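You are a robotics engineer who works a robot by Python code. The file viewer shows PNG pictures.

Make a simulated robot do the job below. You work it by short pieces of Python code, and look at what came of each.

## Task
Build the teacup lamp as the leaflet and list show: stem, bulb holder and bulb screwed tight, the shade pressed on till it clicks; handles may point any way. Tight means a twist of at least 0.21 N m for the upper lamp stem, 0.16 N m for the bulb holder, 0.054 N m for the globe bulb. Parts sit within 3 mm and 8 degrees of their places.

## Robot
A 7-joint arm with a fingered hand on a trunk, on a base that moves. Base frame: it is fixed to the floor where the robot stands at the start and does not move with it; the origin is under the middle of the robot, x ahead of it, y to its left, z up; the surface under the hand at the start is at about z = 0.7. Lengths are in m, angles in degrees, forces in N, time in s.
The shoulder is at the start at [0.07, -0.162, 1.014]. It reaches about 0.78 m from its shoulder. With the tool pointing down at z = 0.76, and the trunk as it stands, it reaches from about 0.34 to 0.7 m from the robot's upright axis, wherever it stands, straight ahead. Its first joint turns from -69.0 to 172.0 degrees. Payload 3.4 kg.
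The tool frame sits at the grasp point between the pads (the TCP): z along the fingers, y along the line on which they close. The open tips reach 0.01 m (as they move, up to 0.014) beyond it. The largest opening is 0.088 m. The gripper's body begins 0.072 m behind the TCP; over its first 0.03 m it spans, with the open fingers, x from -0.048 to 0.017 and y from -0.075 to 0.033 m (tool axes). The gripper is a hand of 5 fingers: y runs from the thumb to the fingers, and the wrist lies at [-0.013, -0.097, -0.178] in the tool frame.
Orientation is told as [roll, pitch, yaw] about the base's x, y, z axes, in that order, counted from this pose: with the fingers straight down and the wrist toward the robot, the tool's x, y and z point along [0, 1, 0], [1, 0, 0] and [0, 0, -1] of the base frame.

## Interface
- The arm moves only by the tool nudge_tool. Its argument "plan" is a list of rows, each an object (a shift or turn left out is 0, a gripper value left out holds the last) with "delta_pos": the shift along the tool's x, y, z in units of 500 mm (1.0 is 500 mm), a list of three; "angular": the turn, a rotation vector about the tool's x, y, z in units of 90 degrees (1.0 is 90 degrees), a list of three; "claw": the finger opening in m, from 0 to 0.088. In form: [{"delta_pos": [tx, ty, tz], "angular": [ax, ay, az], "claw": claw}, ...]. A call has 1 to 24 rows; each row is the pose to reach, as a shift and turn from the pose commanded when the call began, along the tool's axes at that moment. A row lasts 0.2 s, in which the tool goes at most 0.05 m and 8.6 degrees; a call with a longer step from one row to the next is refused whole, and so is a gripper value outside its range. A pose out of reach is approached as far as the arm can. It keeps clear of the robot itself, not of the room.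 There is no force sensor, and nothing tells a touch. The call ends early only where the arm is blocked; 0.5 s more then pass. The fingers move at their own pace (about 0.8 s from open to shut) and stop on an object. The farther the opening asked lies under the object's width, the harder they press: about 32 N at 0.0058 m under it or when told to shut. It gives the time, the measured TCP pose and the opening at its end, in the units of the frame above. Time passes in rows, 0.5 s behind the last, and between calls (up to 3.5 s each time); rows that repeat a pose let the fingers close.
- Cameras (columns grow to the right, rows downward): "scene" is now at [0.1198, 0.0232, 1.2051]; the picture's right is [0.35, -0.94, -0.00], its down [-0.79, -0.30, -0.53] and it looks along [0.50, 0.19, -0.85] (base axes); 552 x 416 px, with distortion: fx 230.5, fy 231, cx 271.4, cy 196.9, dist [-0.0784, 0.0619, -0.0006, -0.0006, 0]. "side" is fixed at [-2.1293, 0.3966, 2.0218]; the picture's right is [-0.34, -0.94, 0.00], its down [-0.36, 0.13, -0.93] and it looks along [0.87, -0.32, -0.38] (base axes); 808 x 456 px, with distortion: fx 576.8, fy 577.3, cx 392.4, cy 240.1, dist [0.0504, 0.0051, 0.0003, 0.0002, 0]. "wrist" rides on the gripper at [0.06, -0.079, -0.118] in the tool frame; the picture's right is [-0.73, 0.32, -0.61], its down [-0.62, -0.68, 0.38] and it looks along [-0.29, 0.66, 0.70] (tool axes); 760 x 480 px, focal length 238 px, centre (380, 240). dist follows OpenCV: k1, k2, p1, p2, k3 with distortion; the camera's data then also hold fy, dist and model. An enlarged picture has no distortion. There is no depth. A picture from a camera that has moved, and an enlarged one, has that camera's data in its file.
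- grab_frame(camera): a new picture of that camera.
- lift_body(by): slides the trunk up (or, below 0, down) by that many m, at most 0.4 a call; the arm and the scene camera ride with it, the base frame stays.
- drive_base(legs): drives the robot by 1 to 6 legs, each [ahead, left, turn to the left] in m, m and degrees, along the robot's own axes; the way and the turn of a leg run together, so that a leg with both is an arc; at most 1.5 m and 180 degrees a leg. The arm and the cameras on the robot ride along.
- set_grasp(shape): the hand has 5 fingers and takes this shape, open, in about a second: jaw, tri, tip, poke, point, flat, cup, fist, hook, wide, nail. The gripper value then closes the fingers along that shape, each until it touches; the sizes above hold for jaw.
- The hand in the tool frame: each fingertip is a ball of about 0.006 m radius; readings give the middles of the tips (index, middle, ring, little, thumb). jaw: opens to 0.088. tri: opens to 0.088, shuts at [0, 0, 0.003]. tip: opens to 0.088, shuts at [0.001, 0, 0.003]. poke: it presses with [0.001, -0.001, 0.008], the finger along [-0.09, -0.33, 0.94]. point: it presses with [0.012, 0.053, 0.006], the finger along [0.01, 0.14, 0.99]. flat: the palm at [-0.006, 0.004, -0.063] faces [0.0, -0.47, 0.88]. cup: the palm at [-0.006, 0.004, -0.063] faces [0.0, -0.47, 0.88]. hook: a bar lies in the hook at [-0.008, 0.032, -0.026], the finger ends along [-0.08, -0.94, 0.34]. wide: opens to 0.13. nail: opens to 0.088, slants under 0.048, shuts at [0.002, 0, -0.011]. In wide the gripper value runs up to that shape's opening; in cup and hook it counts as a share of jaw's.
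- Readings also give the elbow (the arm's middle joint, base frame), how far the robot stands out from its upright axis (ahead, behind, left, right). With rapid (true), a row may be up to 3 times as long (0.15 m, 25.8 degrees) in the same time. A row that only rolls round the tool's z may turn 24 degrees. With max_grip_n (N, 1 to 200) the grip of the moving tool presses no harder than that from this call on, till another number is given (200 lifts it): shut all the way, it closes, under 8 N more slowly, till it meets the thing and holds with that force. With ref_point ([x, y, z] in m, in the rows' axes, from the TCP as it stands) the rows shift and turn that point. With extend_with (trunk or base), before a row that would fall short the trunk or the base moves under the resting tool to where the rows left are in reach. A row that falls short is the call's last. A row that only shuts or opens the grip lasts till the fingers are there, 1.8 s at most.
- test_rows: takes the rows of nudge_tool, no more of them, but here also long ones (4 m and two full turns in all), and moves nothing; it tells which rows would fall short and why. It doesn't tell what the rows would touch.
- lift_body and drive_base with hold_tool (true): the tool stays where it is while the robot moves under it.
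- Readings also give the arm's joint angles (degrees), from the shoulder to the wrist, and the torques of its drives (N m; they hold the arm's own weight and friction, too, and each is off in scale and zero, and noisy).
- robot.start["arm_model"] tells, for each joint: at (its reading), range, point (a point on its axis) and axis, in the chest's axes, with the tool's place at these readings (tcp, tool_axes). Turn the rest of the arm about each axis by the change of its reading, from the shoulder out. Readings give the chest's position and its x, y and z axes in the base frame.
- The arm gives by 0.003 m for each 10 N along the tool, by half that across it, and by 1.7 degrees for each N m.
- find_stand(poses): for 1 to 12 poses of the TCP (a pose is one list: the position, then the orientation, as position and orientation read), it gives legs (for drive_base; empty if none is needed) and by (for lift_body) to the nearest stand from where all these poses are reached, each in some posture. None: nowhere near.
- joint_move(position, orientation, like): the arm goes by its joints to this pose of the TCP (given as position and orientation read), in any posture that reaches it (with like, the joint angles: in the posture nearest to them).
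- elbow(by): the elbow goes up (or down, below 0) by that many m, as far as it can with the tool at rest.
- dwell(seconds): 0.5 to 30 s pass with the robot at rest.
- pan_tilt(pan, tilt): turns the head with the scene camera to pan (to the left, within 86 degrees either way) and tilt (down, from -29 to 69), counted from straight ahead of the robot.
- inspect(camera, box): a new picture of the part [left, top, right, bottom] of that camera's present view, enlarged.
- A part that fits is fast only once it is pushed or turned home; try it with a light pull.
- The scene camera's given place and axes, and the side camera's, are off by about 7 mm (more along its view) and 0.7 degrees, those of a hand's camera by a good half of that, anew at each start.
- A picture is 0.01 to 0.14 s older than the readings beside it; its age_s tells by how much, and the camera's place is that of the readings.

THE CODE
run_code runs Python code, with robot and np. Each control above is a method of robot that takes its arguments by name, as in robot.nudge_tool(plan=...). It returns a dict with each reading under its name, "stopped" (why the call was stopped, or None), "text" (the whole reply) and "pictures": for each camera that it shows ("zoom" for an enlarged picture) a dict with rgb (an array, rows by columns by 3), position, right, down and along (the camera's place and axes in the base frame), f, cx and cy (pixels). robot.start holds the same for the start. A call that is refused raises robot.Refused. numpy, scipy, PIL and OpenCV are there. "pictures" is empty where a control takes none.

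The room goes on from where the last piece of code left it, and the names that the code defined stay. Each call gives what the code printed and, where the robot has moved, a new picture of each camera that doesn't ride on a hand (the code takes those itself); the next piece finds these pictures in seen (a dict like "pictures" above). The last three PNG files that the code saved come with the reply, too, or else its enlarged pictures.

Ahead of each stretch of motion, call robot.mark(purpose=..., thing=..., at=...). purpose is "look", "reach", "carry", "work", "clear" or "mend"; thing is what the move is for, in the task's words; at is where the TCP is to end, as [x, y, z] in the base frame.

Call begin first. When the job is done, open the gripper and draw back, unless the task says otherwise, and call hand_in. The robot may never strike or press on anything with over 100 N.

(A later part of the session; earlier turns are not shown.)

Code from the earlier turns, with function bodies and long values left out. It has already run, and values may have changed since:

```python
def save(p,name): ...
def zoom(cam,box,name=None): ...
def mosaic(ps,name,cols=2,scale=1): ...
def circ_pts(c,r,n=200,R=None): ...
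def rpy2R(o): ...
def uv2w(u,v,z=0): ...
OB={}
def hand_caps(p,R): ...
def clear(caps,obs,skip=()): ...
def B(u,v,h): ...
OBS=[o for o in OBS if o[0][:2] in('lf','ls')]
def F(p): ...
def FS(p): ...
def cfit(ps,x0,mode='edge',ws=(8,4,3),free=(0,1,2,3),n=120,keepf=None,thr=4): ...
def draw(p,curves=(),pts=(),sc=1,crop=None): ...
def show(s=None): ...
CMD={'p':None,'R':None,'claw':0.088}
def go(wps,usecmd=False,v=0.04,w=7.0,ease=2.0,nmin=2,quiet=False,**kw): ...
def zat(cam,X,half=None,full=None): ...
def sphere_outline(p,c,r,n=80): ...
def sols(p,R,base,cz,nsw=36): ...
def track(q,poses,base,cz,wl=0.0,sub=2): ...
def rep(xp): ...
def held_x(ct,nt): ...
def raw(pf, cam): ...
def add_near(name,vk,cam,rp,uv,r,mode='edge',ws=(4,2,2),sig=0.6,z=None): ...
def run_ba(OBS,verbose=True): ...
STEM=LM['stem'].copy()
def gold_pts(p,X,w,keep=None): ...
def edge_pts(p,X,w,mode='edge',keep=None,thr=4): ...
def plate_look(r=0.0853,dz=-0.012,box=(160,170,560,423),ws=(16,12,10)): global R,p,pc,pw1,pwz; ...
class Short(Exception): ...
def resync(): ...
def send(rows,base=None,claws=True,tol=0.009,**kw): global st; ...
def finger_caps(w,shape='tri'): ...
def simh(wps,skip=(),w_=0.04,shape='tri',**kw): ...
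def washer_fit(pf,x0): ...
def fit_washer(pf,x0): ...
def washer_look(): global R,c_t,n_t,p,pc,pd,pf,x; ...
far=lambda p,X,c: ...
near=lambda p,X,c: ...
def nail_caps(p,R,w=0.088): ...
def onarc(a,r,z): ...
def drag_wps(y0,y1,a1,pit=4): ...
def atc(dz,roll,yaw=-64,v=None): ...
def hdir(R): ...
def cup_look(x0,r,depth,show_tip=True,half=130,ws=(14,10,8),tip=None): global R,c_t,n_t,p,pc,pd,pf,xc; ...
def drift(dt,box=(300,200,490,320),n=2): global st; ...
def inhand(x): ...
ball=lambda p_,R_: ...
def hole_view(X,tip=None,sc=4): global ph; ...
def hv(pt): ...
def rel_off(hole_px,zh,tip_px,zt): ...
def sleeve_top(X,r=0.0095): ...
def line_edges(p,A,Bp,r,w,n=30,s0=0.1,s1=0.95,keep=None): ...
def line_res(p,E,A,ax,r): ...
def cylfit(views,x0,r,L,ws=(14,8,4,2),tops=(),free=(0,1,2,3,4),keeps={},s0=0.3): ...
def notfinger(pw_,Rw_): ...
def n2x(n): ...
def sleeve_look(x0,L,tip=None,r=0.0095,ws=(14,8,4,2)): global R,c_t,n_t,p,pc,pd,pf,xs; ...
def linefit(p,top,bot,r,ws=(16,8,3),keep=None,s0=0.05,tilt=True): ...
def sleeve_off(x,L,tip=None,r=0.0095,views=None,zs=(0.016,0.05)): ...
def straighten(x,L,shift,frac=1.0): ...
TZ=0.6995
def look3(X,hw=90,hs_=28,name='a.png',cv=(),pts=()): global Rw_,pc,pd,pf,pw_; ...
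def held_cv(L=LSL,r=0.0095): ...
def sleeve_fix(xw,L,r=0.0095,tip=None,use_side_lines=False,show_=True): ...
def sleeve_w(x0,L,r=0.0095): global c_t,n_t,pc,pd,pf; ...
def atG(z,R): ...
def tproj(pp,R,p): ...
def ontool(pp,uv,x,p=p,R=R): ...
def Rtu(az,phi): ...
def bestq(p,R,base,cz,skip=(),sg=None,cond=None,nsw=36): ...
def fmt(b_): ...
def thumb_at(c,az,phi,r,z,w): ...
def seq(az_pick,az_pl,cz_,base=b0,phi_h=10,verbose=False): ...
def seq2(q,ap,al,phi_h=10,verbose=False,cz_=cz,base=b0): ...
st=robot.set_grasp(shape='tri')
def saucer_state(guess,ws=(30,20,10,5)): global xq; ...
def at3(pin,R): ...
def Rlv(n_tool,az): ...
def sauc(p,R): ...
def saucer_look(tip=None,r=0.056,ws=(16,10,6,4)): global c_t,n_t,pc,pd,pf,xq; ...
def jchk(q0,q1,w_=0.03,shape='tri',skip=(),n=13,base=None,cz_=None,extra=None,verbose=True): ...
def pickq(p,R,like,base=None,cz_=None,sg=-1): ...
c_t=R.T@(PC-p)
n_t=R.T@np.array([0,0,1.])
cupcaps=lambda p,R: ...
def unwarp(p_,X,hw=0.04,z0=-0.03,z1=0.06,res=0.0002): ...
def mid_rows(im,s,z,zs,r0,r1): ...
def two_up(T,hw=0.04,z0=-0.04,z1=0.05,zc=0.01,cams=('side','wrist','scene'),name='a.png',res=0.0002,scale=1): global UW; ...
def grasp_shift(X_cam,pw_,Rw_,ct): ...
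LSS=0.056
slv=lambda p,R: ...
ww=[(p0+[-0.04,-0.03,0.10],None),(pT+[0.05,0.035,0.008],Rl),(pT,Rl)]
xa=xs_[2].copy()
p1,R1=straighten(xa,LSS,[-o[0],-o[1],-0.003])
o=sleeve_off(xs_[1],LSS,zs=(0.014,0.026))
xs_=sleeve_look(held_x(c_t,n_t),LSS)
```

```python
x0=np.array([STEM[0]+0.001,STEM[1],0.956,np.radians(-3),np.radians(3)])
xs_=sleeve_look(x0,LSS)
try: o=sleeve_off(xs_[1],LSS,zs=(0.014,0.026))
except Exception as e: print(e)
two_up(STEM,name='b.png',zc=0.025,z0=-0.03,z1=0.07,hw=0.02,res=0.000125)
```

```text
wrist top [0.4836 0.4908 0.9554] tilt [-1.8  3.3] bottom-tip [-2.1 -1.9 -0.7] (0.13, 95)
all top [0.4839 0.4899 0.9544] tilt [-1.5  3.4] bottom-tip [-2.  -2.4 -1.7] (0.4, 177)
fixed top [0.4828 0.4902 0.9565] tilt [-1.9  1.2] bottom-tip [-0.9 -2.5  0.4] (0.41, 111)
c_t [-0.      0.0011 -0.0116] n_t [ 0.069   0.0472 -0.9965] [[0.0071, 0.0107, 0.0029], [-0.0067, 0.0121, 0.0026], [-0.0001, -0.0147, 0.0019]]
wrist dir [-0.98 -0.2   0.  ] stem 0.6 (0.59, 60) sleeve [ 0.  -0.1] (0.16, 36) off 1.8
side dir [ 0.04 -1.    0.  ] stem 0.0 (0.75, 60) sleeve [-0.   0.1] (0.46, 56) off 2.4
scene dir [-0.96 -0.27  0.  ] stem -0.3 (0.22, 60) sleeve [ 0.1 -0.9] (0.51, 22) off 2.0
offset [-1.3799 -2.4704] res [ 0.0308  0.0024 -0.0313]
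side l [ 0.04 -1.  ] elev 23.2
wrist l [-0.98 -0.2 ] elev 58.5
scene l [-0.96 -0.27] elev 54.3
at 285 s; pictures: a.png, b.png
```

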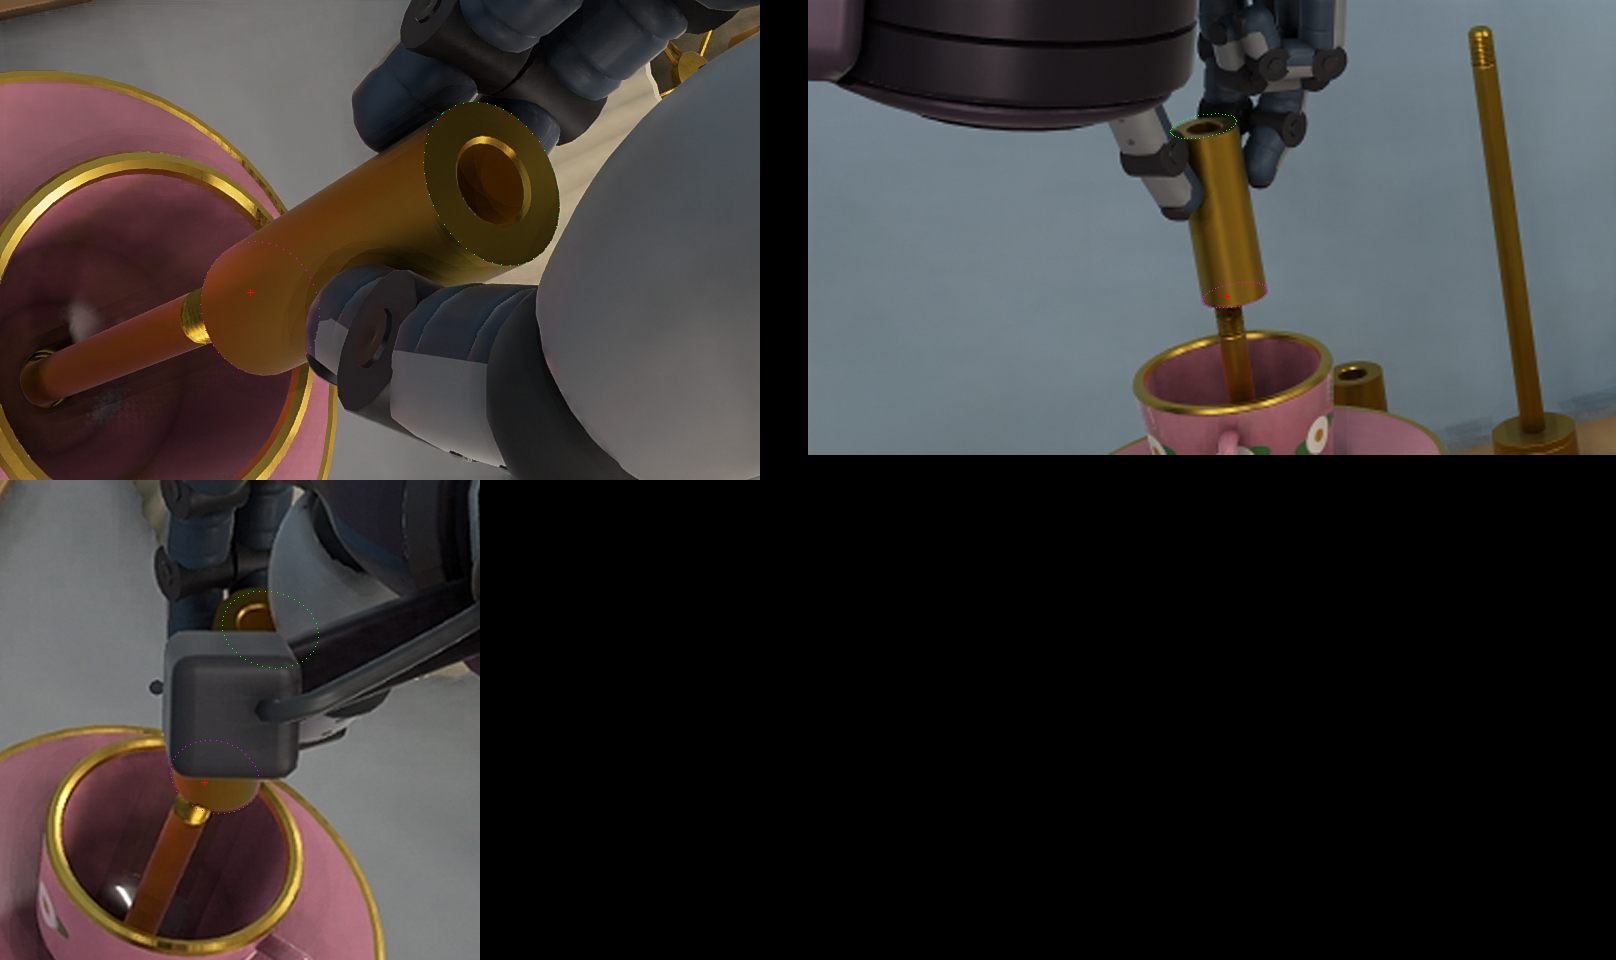

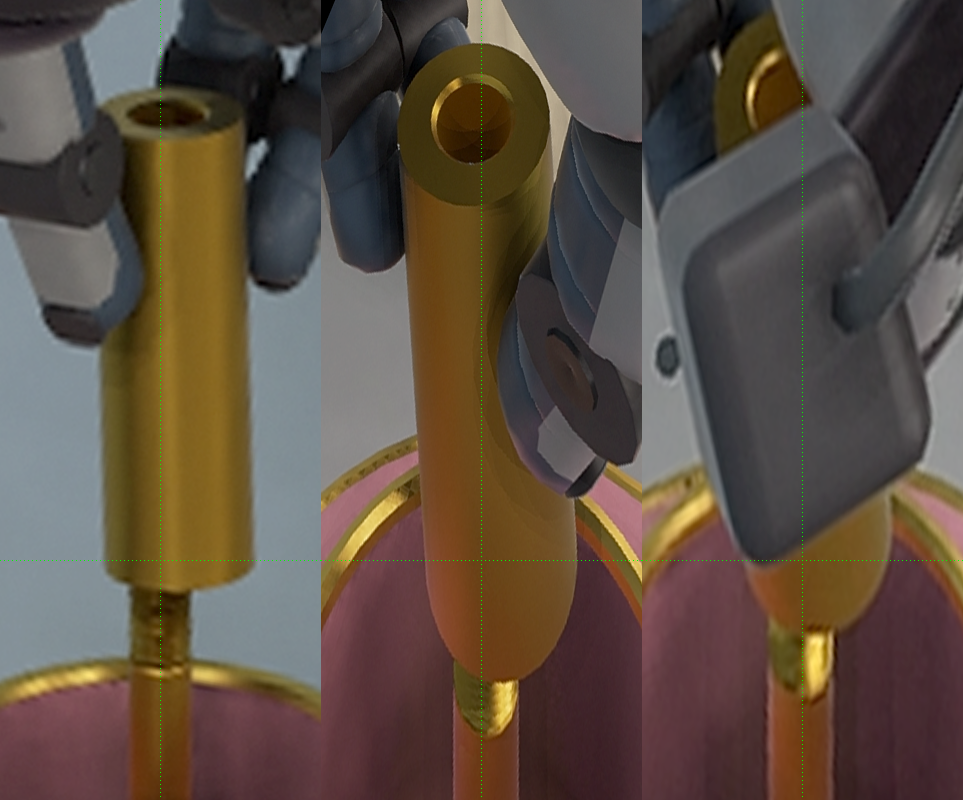

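```python
robot.mark(purpose='mend',thing='short brass sleeve',at=[float(STEM[0]),float(STEM[1]),0.946])
xa=xs_[0].copy();xa[3:]=np.radians([-1.6,3.0]);p1,R1=straighten(xa,LSS,[0.0014,0.0025,0.0042])
go([(CMD['p']+[0,0,0.004],None),(p1,R1)],usecmd=True,v=0.005,ease=1.0)
x0=held_x(c_t,n_t);xs_=sleeve_look(x0,LSS);o=sleeve_off(xs_[1],LSS,zs=(0.014,0.026))
```

```text
t 286.4 pos [0.4829, 0.4912, 0.9482] rpy [3.5, -2.7, -40.2] w 0.0121 q [77.7, 39.6, -93.8, 117.4, 43.2, -59.3, 63.3] elbow [0.126, 0.5208, 1.154] chest z 1.2097 stopped None
  rows 3 err mm [0.5 0.1 2.1] deg [-0.16 -0.19 -0.18]
wrist top [0.4845 0.4887 0.9582] tilt [0.3 3.4] bottom-tip [-1.3 -1.9  2.1] (0.17, 101)
all top [0.4841 0.4898 0.9595] tilt [0.9 3.5] bottom-tip [-1.9 -0.2  3.4] (0.44, 214)
fixed top [0.4841 0.4903 0.9594] tilt [0.2 3.2] bottom-tip [-1.5 -0.3  3.3] (0.34, 129)
c_t [ 0.0002  0.0022 -0.0107] n_t [ 0.093   0.094  -0.9912] [[0.0068, 0.0112, 0.0044], [-0.0081, 0.0124, 0.0036], [0.0004, -0.0142, 0.0021]]
wrist dir [-0.97 -0.26  0.  ] stem -0.0 (0.08, 60) sleeve [ 0.1 -0. ] (0.21, 37) off 1.8
side dir [ 0.04 -1.    0.  ] stem 0.1 (0.82, 60) sleeve [-0.2  0. ] (0.45, 55) off 0.1
scene dir [-0.96 -0.27  0.  ] stem -0.4 (0.23, 60) sleeve [-0.3 -0.3] (0.14, 35) off 1.9
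offset [-1.8983 -0.1414] res [ 0.0226  0.0003 -0.0227]
at 286 s; pictures: scene, side, a.png
```

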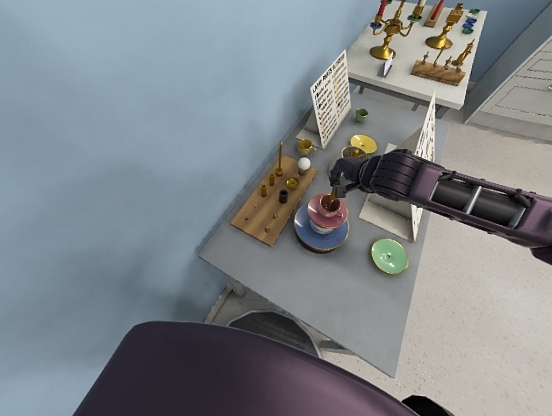

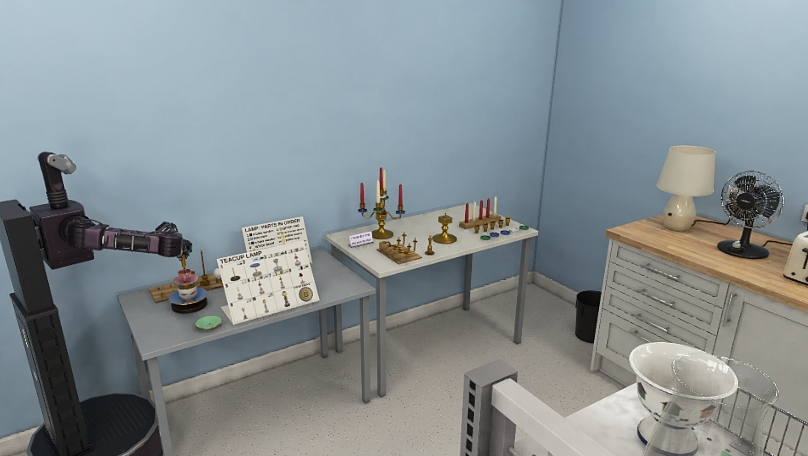

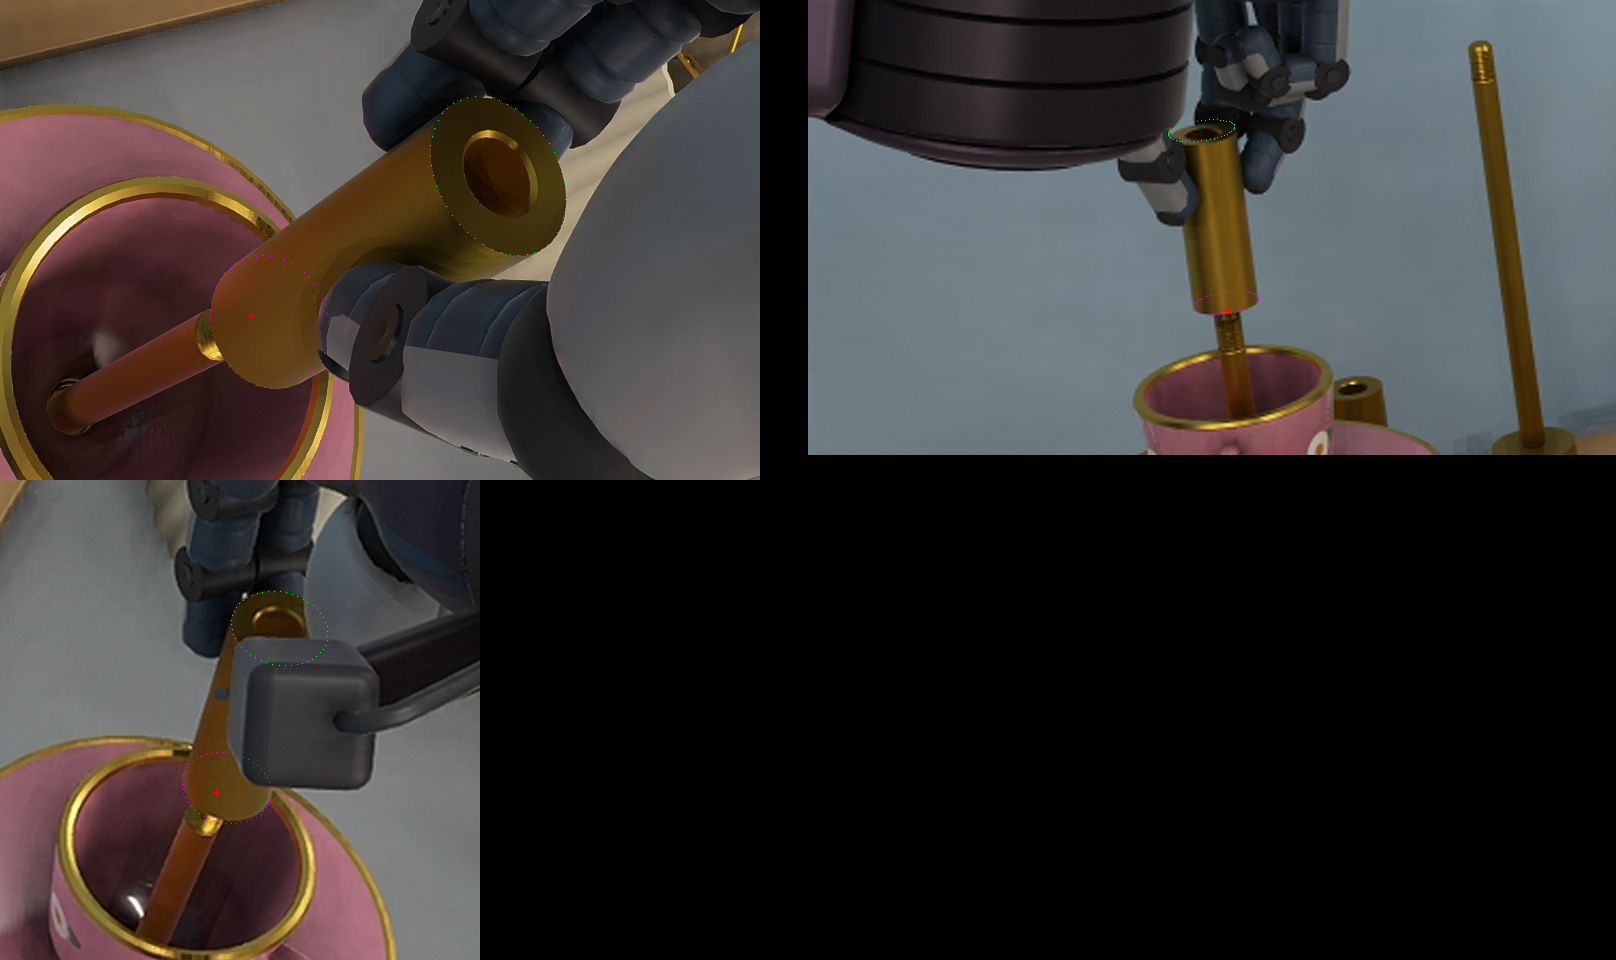

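```python
p0=CMD['p'].copy();R0c=CMD['R']
send([(p0+[0.0025,0.0002,-0.002],R0c,None),(p0+[0.0025,0.0002,-0.0085],R0c,None)],(p0,R0c),claws=False);show()
x0=held_x(c_t,n_t);x0[2]+=0.002;xs_=sleeve_look(x0,LSS);o=sleeve_off(xs_[1],LSS,zs=(0.014,0.026))
```

```text
t 287.4 pos [0.4857, 0.4921, 0.9391] rpy [3.6, -2.4, -40.3] w 0.0126 q [76.6, 38.8, -94.1, 116.6, 41.8, -59.0, 63.7] elbow [0.134, 0.5201, 1.1467] chest z 1.2097 stopped None
wrist top [0.4858 0.4906 0.9497] tilt [-1.1  2.9] bottom-tip [ 0.5 -1.3 -6.4] (0.19, 96)
all top [0.4851 0.4924 0.9516] tilt [-2.   2.4] bottom-tip [ 0.2 -0.4 -4.5] (0.46, 208)
fixed top [0.4864 0.4922 0.9509] tilt [-1.4  2.4] bottom-tip [ 1.6  0.  -5.2] (0.37, 124)
c_t [ 0.0003  0.0013 -0.0108] n_t [ 0.1063  0.071  -0.9918] [[0.0068, 0.0112, 0.0044], [-0.0085, 0.0125, 0.0036], [-0.0006, -0.0153, 0.0028]]
wrist dir [-0.97 -0.24  0.  ] stem 1.1 (0.1, 60) sleeve [ 0. -0.] (0.08, 33) off -1.2
side dir [ 0.04 -1.    0.  ] stem 0.1 (0.67, 60) sleeve [ 0.1 -0.5] (0.46, 55) off -0.2
scene dir [-0.96 -0.27  0.  ] stem -0.3 (0.29, 55) sleeve [-1.3 -1.4] (0.18, 30) off -1.3
offset [1.2444 0.2046] res [-0.0337 -0.0011  0.0339]
at 287 s; pictures: scene, side, a.png
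```

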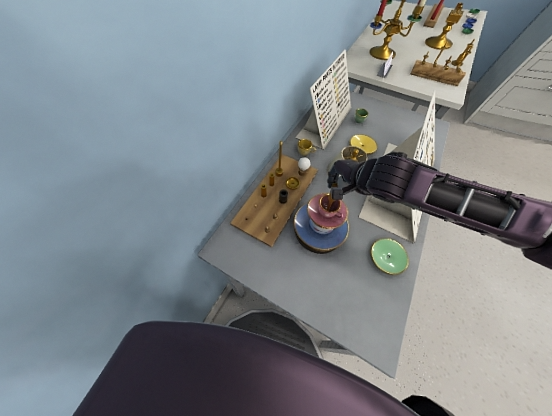

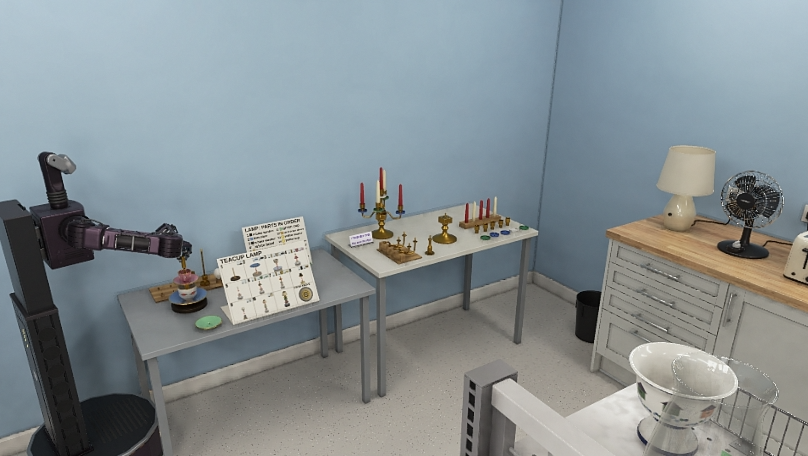

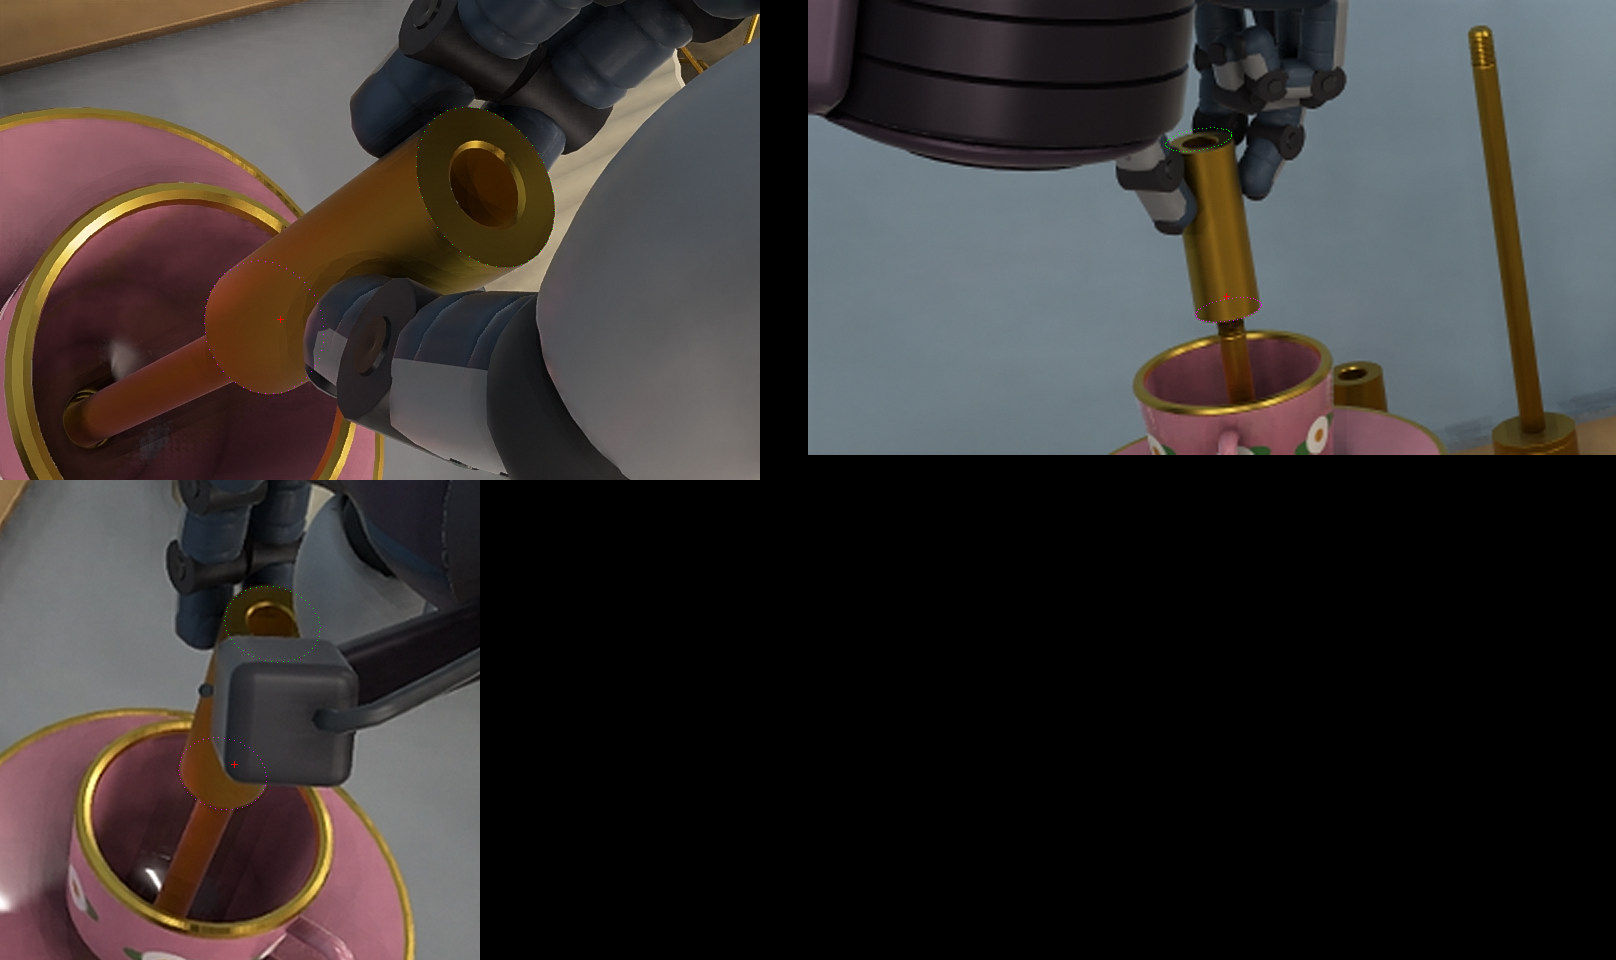

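```python
robot.mark(purpose='carry',thing='short brass sleeve',at=[float(STEM[0]),float(STEM[1]),0.879])
xa=xs_[2].copy();xa[3:]=np.radians([-1.3,2.5]);p1,R1=straighten(xa,LSS,[-0.0011,-0.0002,-0.010])
go([(p1,R1),(p1-[0,0,0.0495],R1)],usecmd=True,v=0.012)
print(st['fingertips'])
two_up(np.array([STEM[0],STEM[1],0.888]),zc=0.0,z0=-0.04,z1=0.04,hw=0.04,res=0.0002)
```

```text
t 289.3 pos [0.4837, 0.4896, 0.8786] rpy [6.2, -3.4, -40.4] w 0.0141 q [68.7, 39.2, -96.0, 111.0, 33.8, -50.0, 64.9] elbow [0.1266, 0.5287, 1.1118] chest z 1.2094 stopped None
  rows 7 err mm [1.5 0.5 1. ] deg [ 0.16 -0.07 -0.2 ]
[[0.0076, 0.0109, 0.0031], [-0.0073, 0.0115, 0.0028], [-0.0209, -0.0057, -0.052], [-0.0314, -0.0057, -0.0565], [-0.0006, -0.0153, 0.0028]]
side l [ 0.04 -1.  ] elev 23.5
wrist l [-0.95 -0.31] elev 49.0
scene l [-0.96 -0.27] elev 54.9
at 289 s; pictures: scene, side, a.png
```

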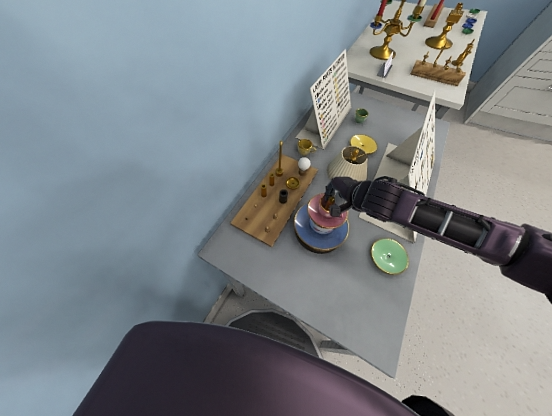

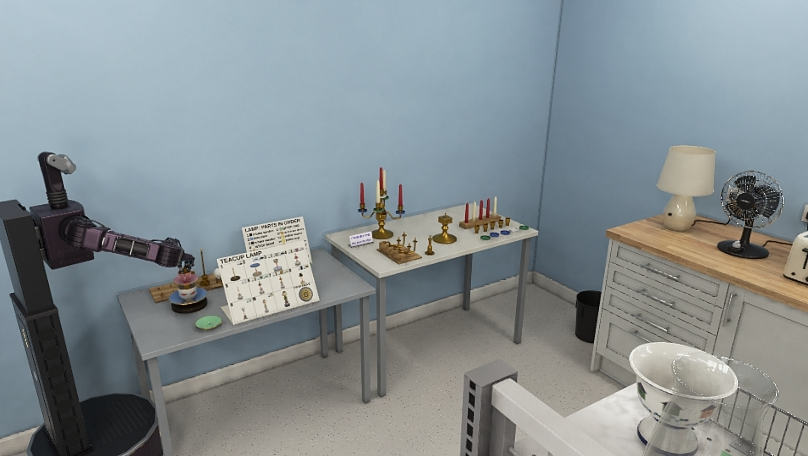

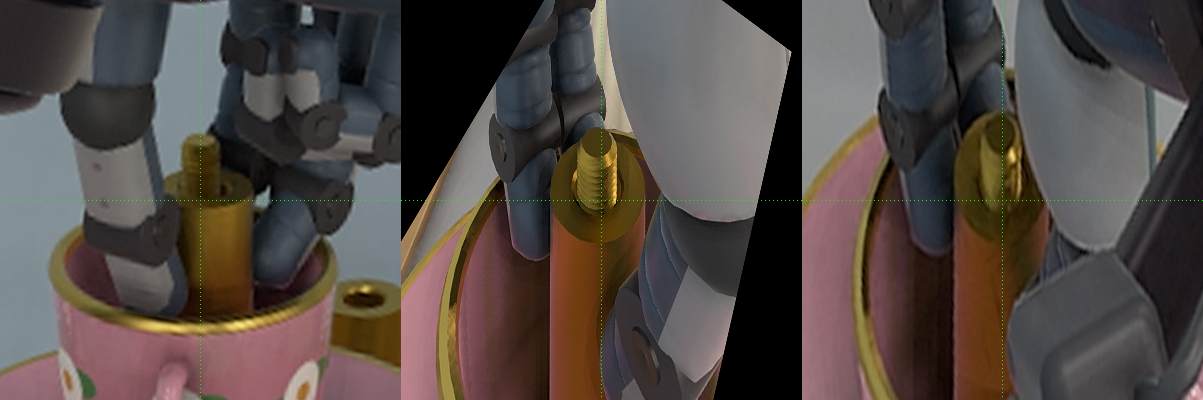

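```python
US=np.array([0.7322,0.4088,0.8764])
pd=FS(zat('side',np.array([US[0],US[1],0.725]),half=11));pc=F(zat('scene',np.array([US[0],US[1],0.725]),half=16))
im1,s,z,l=unwarp(pd,np.array([US[0],US[1],TZ]),0.03,-0.005,0.05,0.0001);im2,_,_,l2=unwarp(pc,np.array([US[0],US[1],TZ]),0.03,-0.02,0.06,0.00014)
im1=im1.copy()
for zz in np.arange(0,0.05,0.01): im1[np.argmin(np.abs(z-zz)),::6]=(0,255,0)
for ss in(-0.01,0,0.01): im1[::6,np.argmin(np.abs(s-ss))]=(0,255,0)
mosaic([np.clip(255*(i/255.)**0.7,0,255).astype('u1') for i in(im1,im2)],'a.png')
z1=zoom('side',[215,248,325,326]);save(z1,'b.png')
z2=zoom('side',[218,268,272,326]);z3=zoom('side',[262,268,322,322]);mosaic([z2,z3],'c.png')
```

```text
at 289 s; pictures: a.png, b.png, c.png
```

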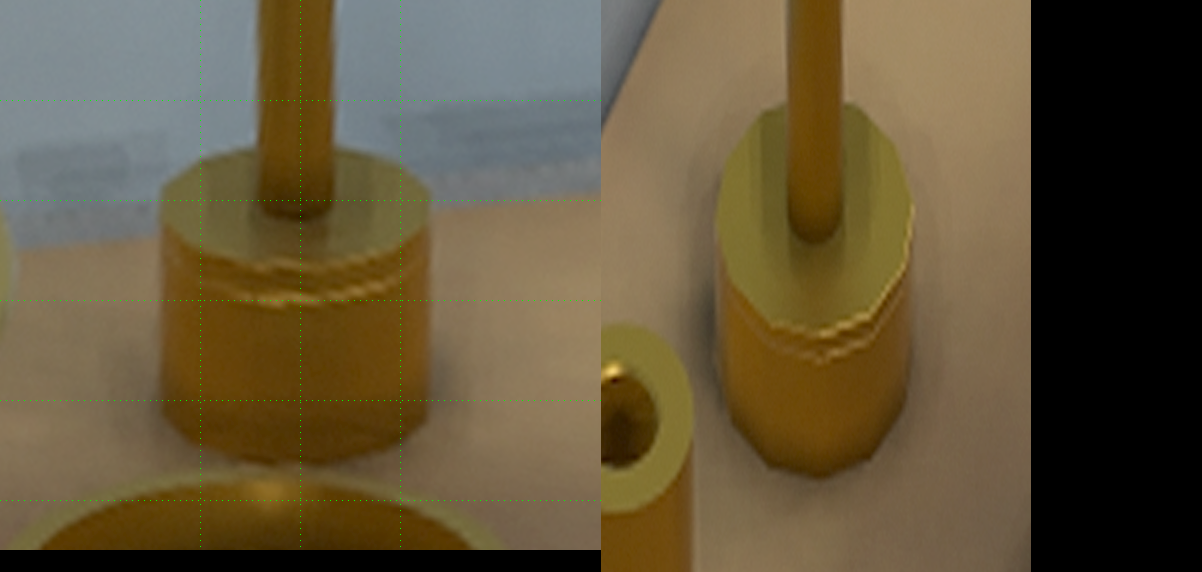

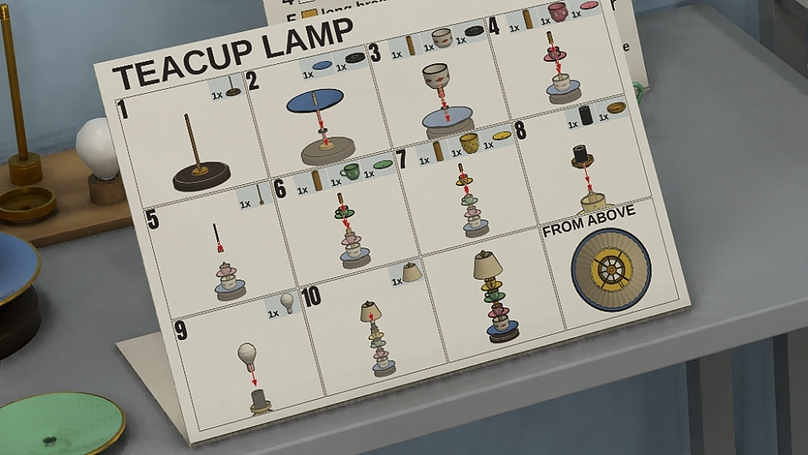

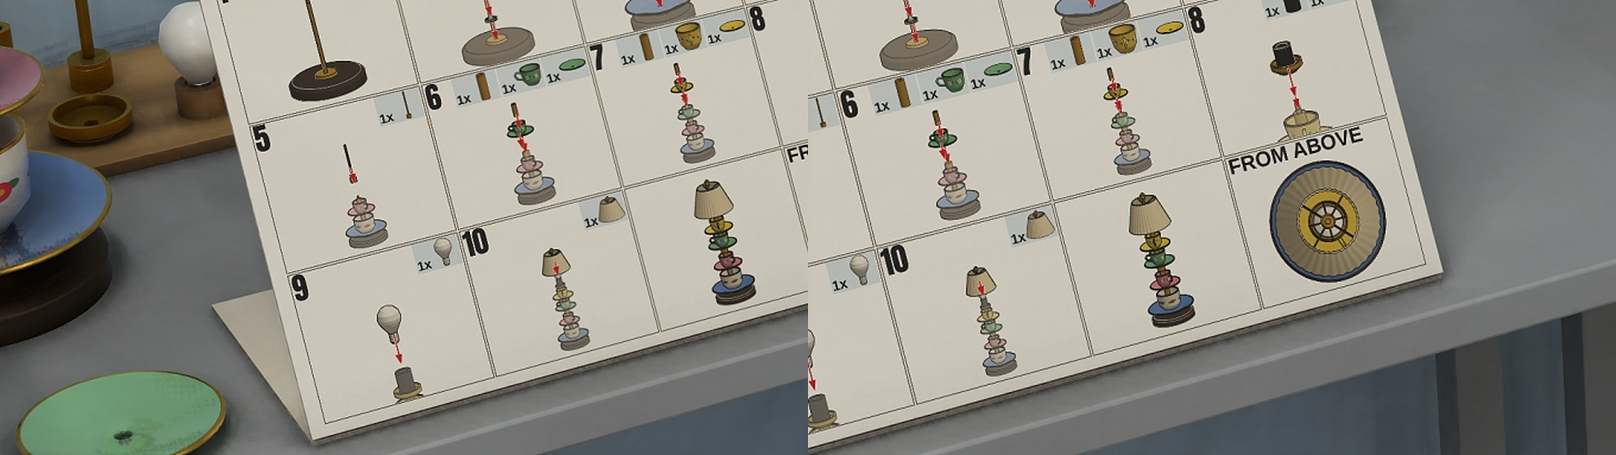

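```python
OB.pop('s1',None);OB.pop('sL',None)
CU=np.array([US[0],US[1]+0.0004,0.7185]);CL=np.array([STEM[0],STEM[1],0.900])
OBR=np.array([[STEM[0],STEM[1],z_] for z_ in np.arange(0.92,1.07,0.005)])
def yawscan(C,roll,base,cz_,skip=(),yaws=range(-200,121,10),pitch=0):
    out=''
    for y_ in yaws:
        R_=rpy2R([roll,pitch,y_]);p_=C-R_@[0,0,0.003];ch='.'
        if clear(hand_caps(p_,R_),OB,skip)[0]>0.012:
            S=[x for x in sols(p_,R_,base,cz_,24) if x[3]>8 and clear([(x[4],x[1],0.055),(x[1],x[2],0.048)],OBS,skip)[0]>0.015]
            n_=[x for x in S if x[0][5]<-12];p2=[x for x in S if x[0][5]>12]
            ch='B' if n_ and p2 else 'n' if n_ else 'p' if p2 else '.'
        else: ch='x'
        out+=ch
    return out
OBS={k:v for k,v in OB.items() if k in('leaflet','list','wall','psau','pcup','shade')};OBS['rod']=OBR
print(' '*22,''.join('|' if y_%50==0 else ' ' for y_ in range(-200,121,10)),'(-200..120)')
for u_,v_,h_ in((0.85,0.523,-80.5),(0.79,0.54,-62),(0.79,0.54,-80)):
    b=B(u_,v_,h_)
    for cz_ in(1.12,1.21,1.30):
        for roll in(28,45):
            print(u_,h_,cz_,roll,'   ',yawscan(CL,roll,b,cz_,skip=('lamp','stem','pcup')))
        print('      pick',[ (y_,fmt(bestq(CU,rpy2R([30,0,y_]),b,cz_,('ustem',),-1))[:4]) for y_ in(-40,-55,-70,-85)])
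```

```text
|    |    |    |    |    |    |   (-200..120)
0.85 -80.5 1.12 28     ..........pBBBBBBBBBBBp..........
0.85 -80.5 1.12 45     ...........nBBBBBBBxx............
      pick [(-40, '   -'), (-55, '   -'), (-70, '   -'), (-85, '   -')]
0.85 -80.5 1.21 28     ..........pnnBBBBnBBBBB..........
0.85 -80.5 1.21 45     ........BnnnnBBBBBBxx............
      pick [(-40, '   -'), (-55, '   -'), (-70, '   -'), (-85, '   -')]
0.85 -80.5 1.3 28     .........BnnnnBBBnBBBBB..........
0.85 -80.5 1.3 45     ......BBBnnnBBBBBBBxx............
      pick [(-40, '   -'), (-55, '   -'), (-70, '   -'), (-85, '   -')]
0.79 -62 1.12 28     ................BBBnBBBBBp.......
0.79 -62 1.12 45     ...............BBBnxxpp..........
      pick [(-40, 'm36 '), (-55, 'm 3 '), (-70, 'm 8 '), (-85, 'm16 ')]
0.79 -62 1.21 28     ...............BBBnBBBBBBBB......
0.79 -62 1.21 45     .............BBBBBBxxBBp.........
      pick [(-40, '   -'), (-55, 'm 8 '), (-70, 'm 4 '), (-85, 'm22 ')]
0.79 -62 1.3 28     .........BnnnnBBBBnBBBBBBBB......
0.79 -62 1.3 45     ......BBBBBBBBBBBBBxxBB..........
      pick [(-40, '   -'), (-55, '   -'), (-70, '   -'), (-85, '   -')]
0.79 -80 1.12 28     ..............BBBBBBBBBBp........
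0.79 -80 1.12 45     ..............BBBBBxxBp..........
      pick [(-40, '   -'), (-55, '   -'), (-70, '   -'), (-85, 'm 4 ')]
0.79 -80 1.21 28     ............nnBBBBnBBBBBB........
0.79 -80 1.21 45     .......BBnnnnBBBBBBxxBp..........
      pick [(-40, '   -'), (-55, '   -'), (-70, '   -'), (-85, '   -')]
0.79 -80 1.3 28     ........BBnnnnBBBBnBBBBBB........
0.79 -80 1.3 45     ......BBBBnnBBBBBBBxxB...........
      pick [(-40, '   -'), (-55, '   -'), (-70, '   -'), (-85, '   -')]
at 289 s; pictures: none, as the robot has not moved
```

```python
OBS0={k:v for k,v in OBS.items() if k!='rod'}
def stroke_range(C,roll,base,cz_,y0=-40,obs=None,mmin=6,q6min=10,pitch=0,skip=('lamp','stem','pcup'),verbose=True,tz=0.003):
    """follow the orbit both ways from y0 with the greedy tracker, from each elbow posture; best range"""
    obs=obs or OBS;best=None
    def pose(y_): R_=rpy2R([roll,pitch,y_]);return (C-R_@[0,0,tz],R_)
    for x in sols(*pose(y0),base,cz_,16):
        if x[3]<mmin or x[0][5]>-q6min: continue
        lim=[]
        for sg in(1,-1):
            q=x[0];y_=y0
            while abs(y_-y0)<300:
                P=pose(y_+sg*6);o=track(q,[P],base,cz_)[0]
                if o[5]>5e-4 or o[3]<mmin or abs(o[0][5])<q6min or np.abs(o[0]-q).max()>22 or clear([(o[4],o[1],0.055),(o[1],o[2],0.048)],obs)[0]<0.015 or clear(hand_caps(*P),obs)[0]<0.005: break
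                q=o[0];y_+=sg*6
            lim.append((y_,q))
        if best is None or lim[0][0]-lim[1][0]>best[0][0]-best[1][0]: best=lim+[x[0]]
    if verbose: print('none' if best is None else '%d..%d (%d)  q_start %s q_mid %s q_end %s'%(best[0][0],best[1][0],best[0][0]-best[1][0],best[0][1].round().astype(int),best[2].round().astype(int),best[1][1].round().astype(int)))
    return best
for u_,v_,h_ in((0.79,0.54,-62),(0.79,0.54,-75)):
    b=B(u_,v_,h_)
    for cz_ in(1.21,1.30,1.38):
        print(u_,h_,cz_,'coupling',end=' ');stroke_range(CL,28,b,cz_)
    for cz_ in(1.35,1.44):
        print(u_,h_,cz_,'top 1.06',end=' ');stroke_range(np.array([STEM[0],STEM[1],1.06]),0,b,cz_,obs=OBS0)
```

```text
0.79 -62 1.21 coupling 38..-64 (102)  q_start [ 72  53 -94  88 127 -71 -57] q_mid [ 57  77 -91 127  41 -27  72] q_end [ 45  74 -82 137  11 -52 112]
0.79 -62 1.3 coupling 8..-124 (132)  q_start [ 19  45 -31  89  92 -71 -36] q_mid [ -8  45 -15 114  54 -47  21] q_end [-17 -16  -3 123 -44 -69  79]
0.79 -62 1.38 coupling 20..-106 (126)  q_start [ 27  36 -42  65  94 -74 -60] q_mid [ -5  41 -23  98  59 -35   9] q_end [-19 -17   9 110 -23 -44  57]
0.79 -62 1.35 top 1.06 none
0.79 -62 1.44 top 1.06 104..-52 (156)  q_start [  78   41 -113   86  120  -73 -120] q_mid [ 48  62 -89 129  13 -62  77] q_end [ 45  58 -87 129  11 -73  87]
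0.79 -75 1.21 coupling 32..-76 (108)  q_start [ 72  36 -93  80 125 -72 -53] q_mid [ 62  60 -91 121  51 -33  60] q_end [ 45  53 -77 134  13 -69 109]
0.79 -75 1.3 coupling 2..-130 (132)  q_start [ 30  33 -41  84  86 -73 -32] q_mid [  9  36 -30 108  53 -54  17] q_end [-12 -17 -17 114 -51 -73  86]
0.79 -75 1.38 coupling 26..-130 (156)  q_start [ 46  21 -71  47 106 -75 -71] q_mid [ 22  42 -59  92  59 -27  20] q_end [-12 -15 -13  98 -54 -60  98]
0.79 -75 1.35 top 1.06 74..-40 (114)  q_start [ 79  37 -95  92 119 -75 -89] q_mid [ 66  49 -89 133  33 -72  68] q_end [ 66  49 -89 133  33 -72  68]
0.79 -75 1.44 top 1.06 92..-52 (144)  q_start [  76   26 -109   76  121  -74 -115] q_mid [ 53  46 -90 122  19 -63  67] q_end [ 50  43 -88 123  15 -74  77]
at 289 s; pictures: none, as the robot has not moved
```

```python
OB['board']=np.array([uv2w(u,v,0.7085) for u in np.arange(0.15,0.52,0.01) for v in np.arange(0.69,0.84,0.01)])
OB['urod']=np.array([[CU[0],CU[1],z_] for z_ in np.arange(0.735,0.878,0.004)])
for roll in(24,30,38):
    for yaw in(-40,-55,-70,-85,-100):
        R_=rpy2R([roll,0,yaw]);p_=CU+[0,0,0.002]-R_@[0,0.001,0.003]
        cl=clear(hand_caps(p_,R_)+finger_caps(0.04)(p_,R_),OB,('ustem','urod','board','table'));cr=clear(hand_caps(p_,R_),{'r':OB['urod']})[0]-0.004
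        print(roll,yaw,'hand %.3f %s %d'%cl,'rod %.3f'%cr,' | '.join(fmt(bestq(p_,R_,B(0.785,0.55,h_),cz_,('ustem','urod'),-1)) for h_,cz_ in((-60,1.13),(-60,1.2),(-70,1.13))))
```

```text
24 -40 hand -0.011 bulb 1 rod 0.012 m46 [  66   28 -101   65   66  -19   54] ez1.01 | m42 [ 54  19 -90  45  87 -16  18] ez1.02 | m31 [  72   11 -116   52   97  -13   33] ez1.02
24 -55 hand -0.009 bulb 4 rod 0.012 m36 [  71   27 -111   73   30  -27  108] ez1.03 | m37 [  61   20 -110   55   25  -18  109] ez1.05 | m22 [  77    9 -125   62   38  -19  111] ez1.04
24 -70 hand -0.005 bulb 4 rod 0.012 m26 [  76   23 -121   76   24  -40  134] ez1.04 | m38 [  61   19 -109   59   17  -34  127] ez1.04 | m23 [  76    8 -124   66   31  -35  129] ez1.04
24 -85 hand 0.003 s4 15 rod 0.012 m27 [  74   19 -119   76   28  -54  143] ez1.04 | m33 [  60   15 -108   59   18  -48  137] ez1.04 | m25 [  75    4 -122   66   33  -49  139] ez1.04
24 -100 hand -0.002 s4 15 rod 0.012 m16 [  78   11 -126   72   38  -62  156] ez1.05 | m22 [  59   10 -106   54   22  -59  145] ez1.03 | m21 [  73   -1 -120   61   37  -60  146] ez1.03
30 -40 hand -0.019 bulb 1 rod 0.018 m45 [  65   29 -102   62   88  -13   35] ez1.01 | m23 [  57   18 -101   39  141  -13  -23] ez1.03 | m29 [  71   11 -117   49  135  -12   -2] ez1.02
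30 -55 hand -0.009 bulb 4 rod 0.018 m24 [  76   26 -123   72   14  -18  135] ez1.04 | m21 [  64   19 -121   53   -4  -10  151] ez1.06 | m11 [  79    8 -136   61    9  -11  152] ez1.05
30 -70 hand -0.007 bulb 4 rod 0.018 m15 [  80   21 -132   77   14  -34  156] ez1.06 | m11 [  68   16 -130   60    5  -28  161] ez1.07 | m 4 [  83    3 -143   67   16  -26  165] ez1.07
30 -85 hand -0.000 collar 13 rod 0.018 m12 [  79   18 -130   78   22  -49  160] ez1.05 | m18 [  63   15 -119   61   13  -43  154] ez1.05 | m15 [  79    3 -132   68   27  -43  157] ez1.05
30 -100 hand -0.003 s4 15 rod 0.018 m13 [  72   16 -117   75   26  -64  159] ez1.02 | m26 [ 29   3 -39  58 -22 -55 111] ez0.94 | m17 [  73    2 -121   65   30  -59  155] ez1.02
38 -40 hand -0.028 bulb 1 rod 0.026 m12 [  77   22 -135   57 -127  -14  -81] ez1.04 | m 5 [  62   10 -142   26 -131  -28  -68] ez1.04 | m10 [  74    6 -137   42 -146  -20  -59] ez1.02
38 -55 hand -0.012 bulb 1 rod 0.026    -- |    -- |    --
38 -70 hand -0.012 bulb 4 rod 0.026    -- |    -- |    --
38 -85 hand -0.007 collar 13 rod 0.026    -- |    -- |    --
38 -100 hand -0.002 s4 15 rod 0.026 m11 [ 18 -12  -6  78 -32 -50  81] ez0.85 | m16 [ 20  -7 -13  60 -38 -39 100] ez0.92 | m 2 [ 21 -21  -8  68 -37 -45  79] ez0.87
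at 289 s; pictures: none, as the robot has not moved
```

```python
BU=np.array([0.670,0.3425,0.762]);CO=np.array([0.662,0.412,0.7205]);HO=np.array([0.6438,0.4877,0.7545])
pc=F(zat('scene',np.array([0.68,0.39,0.74]),half=30));pd=FS(zat('side',np.array([0.68,0.39,0.74]),half=22))
xco=cfit([pc,pd],list(CO)+[0.026],'edge',(10,5,3,2),free=(0,1,2,3),keepf=lambda p_,X,x:((X-x[:3])@(x[:3]-p_['position']))>-0.01*np.linalg.norm(x[:3]-p_['position'])*0.3);print('collar',xco,cfit.err)
cv=[circ_pts(xco[:3],xco[3],60),circ_pts(CU+[0,0,0.01],0.0135,40)]
mosaic([draw(pc,cv+[sphere_outline(pc,BU,0.024)],sc=2),draw(pd,cv+[sphere_outline(pd,BU,0.024)],sc=2)],'a.png',cols=1)
```

```text
collar [0.6625 0.4123 0.723  0.0233 0.     0.    ] (0.48620316925271223, 134)
at 289 s; pictures: a.png
```

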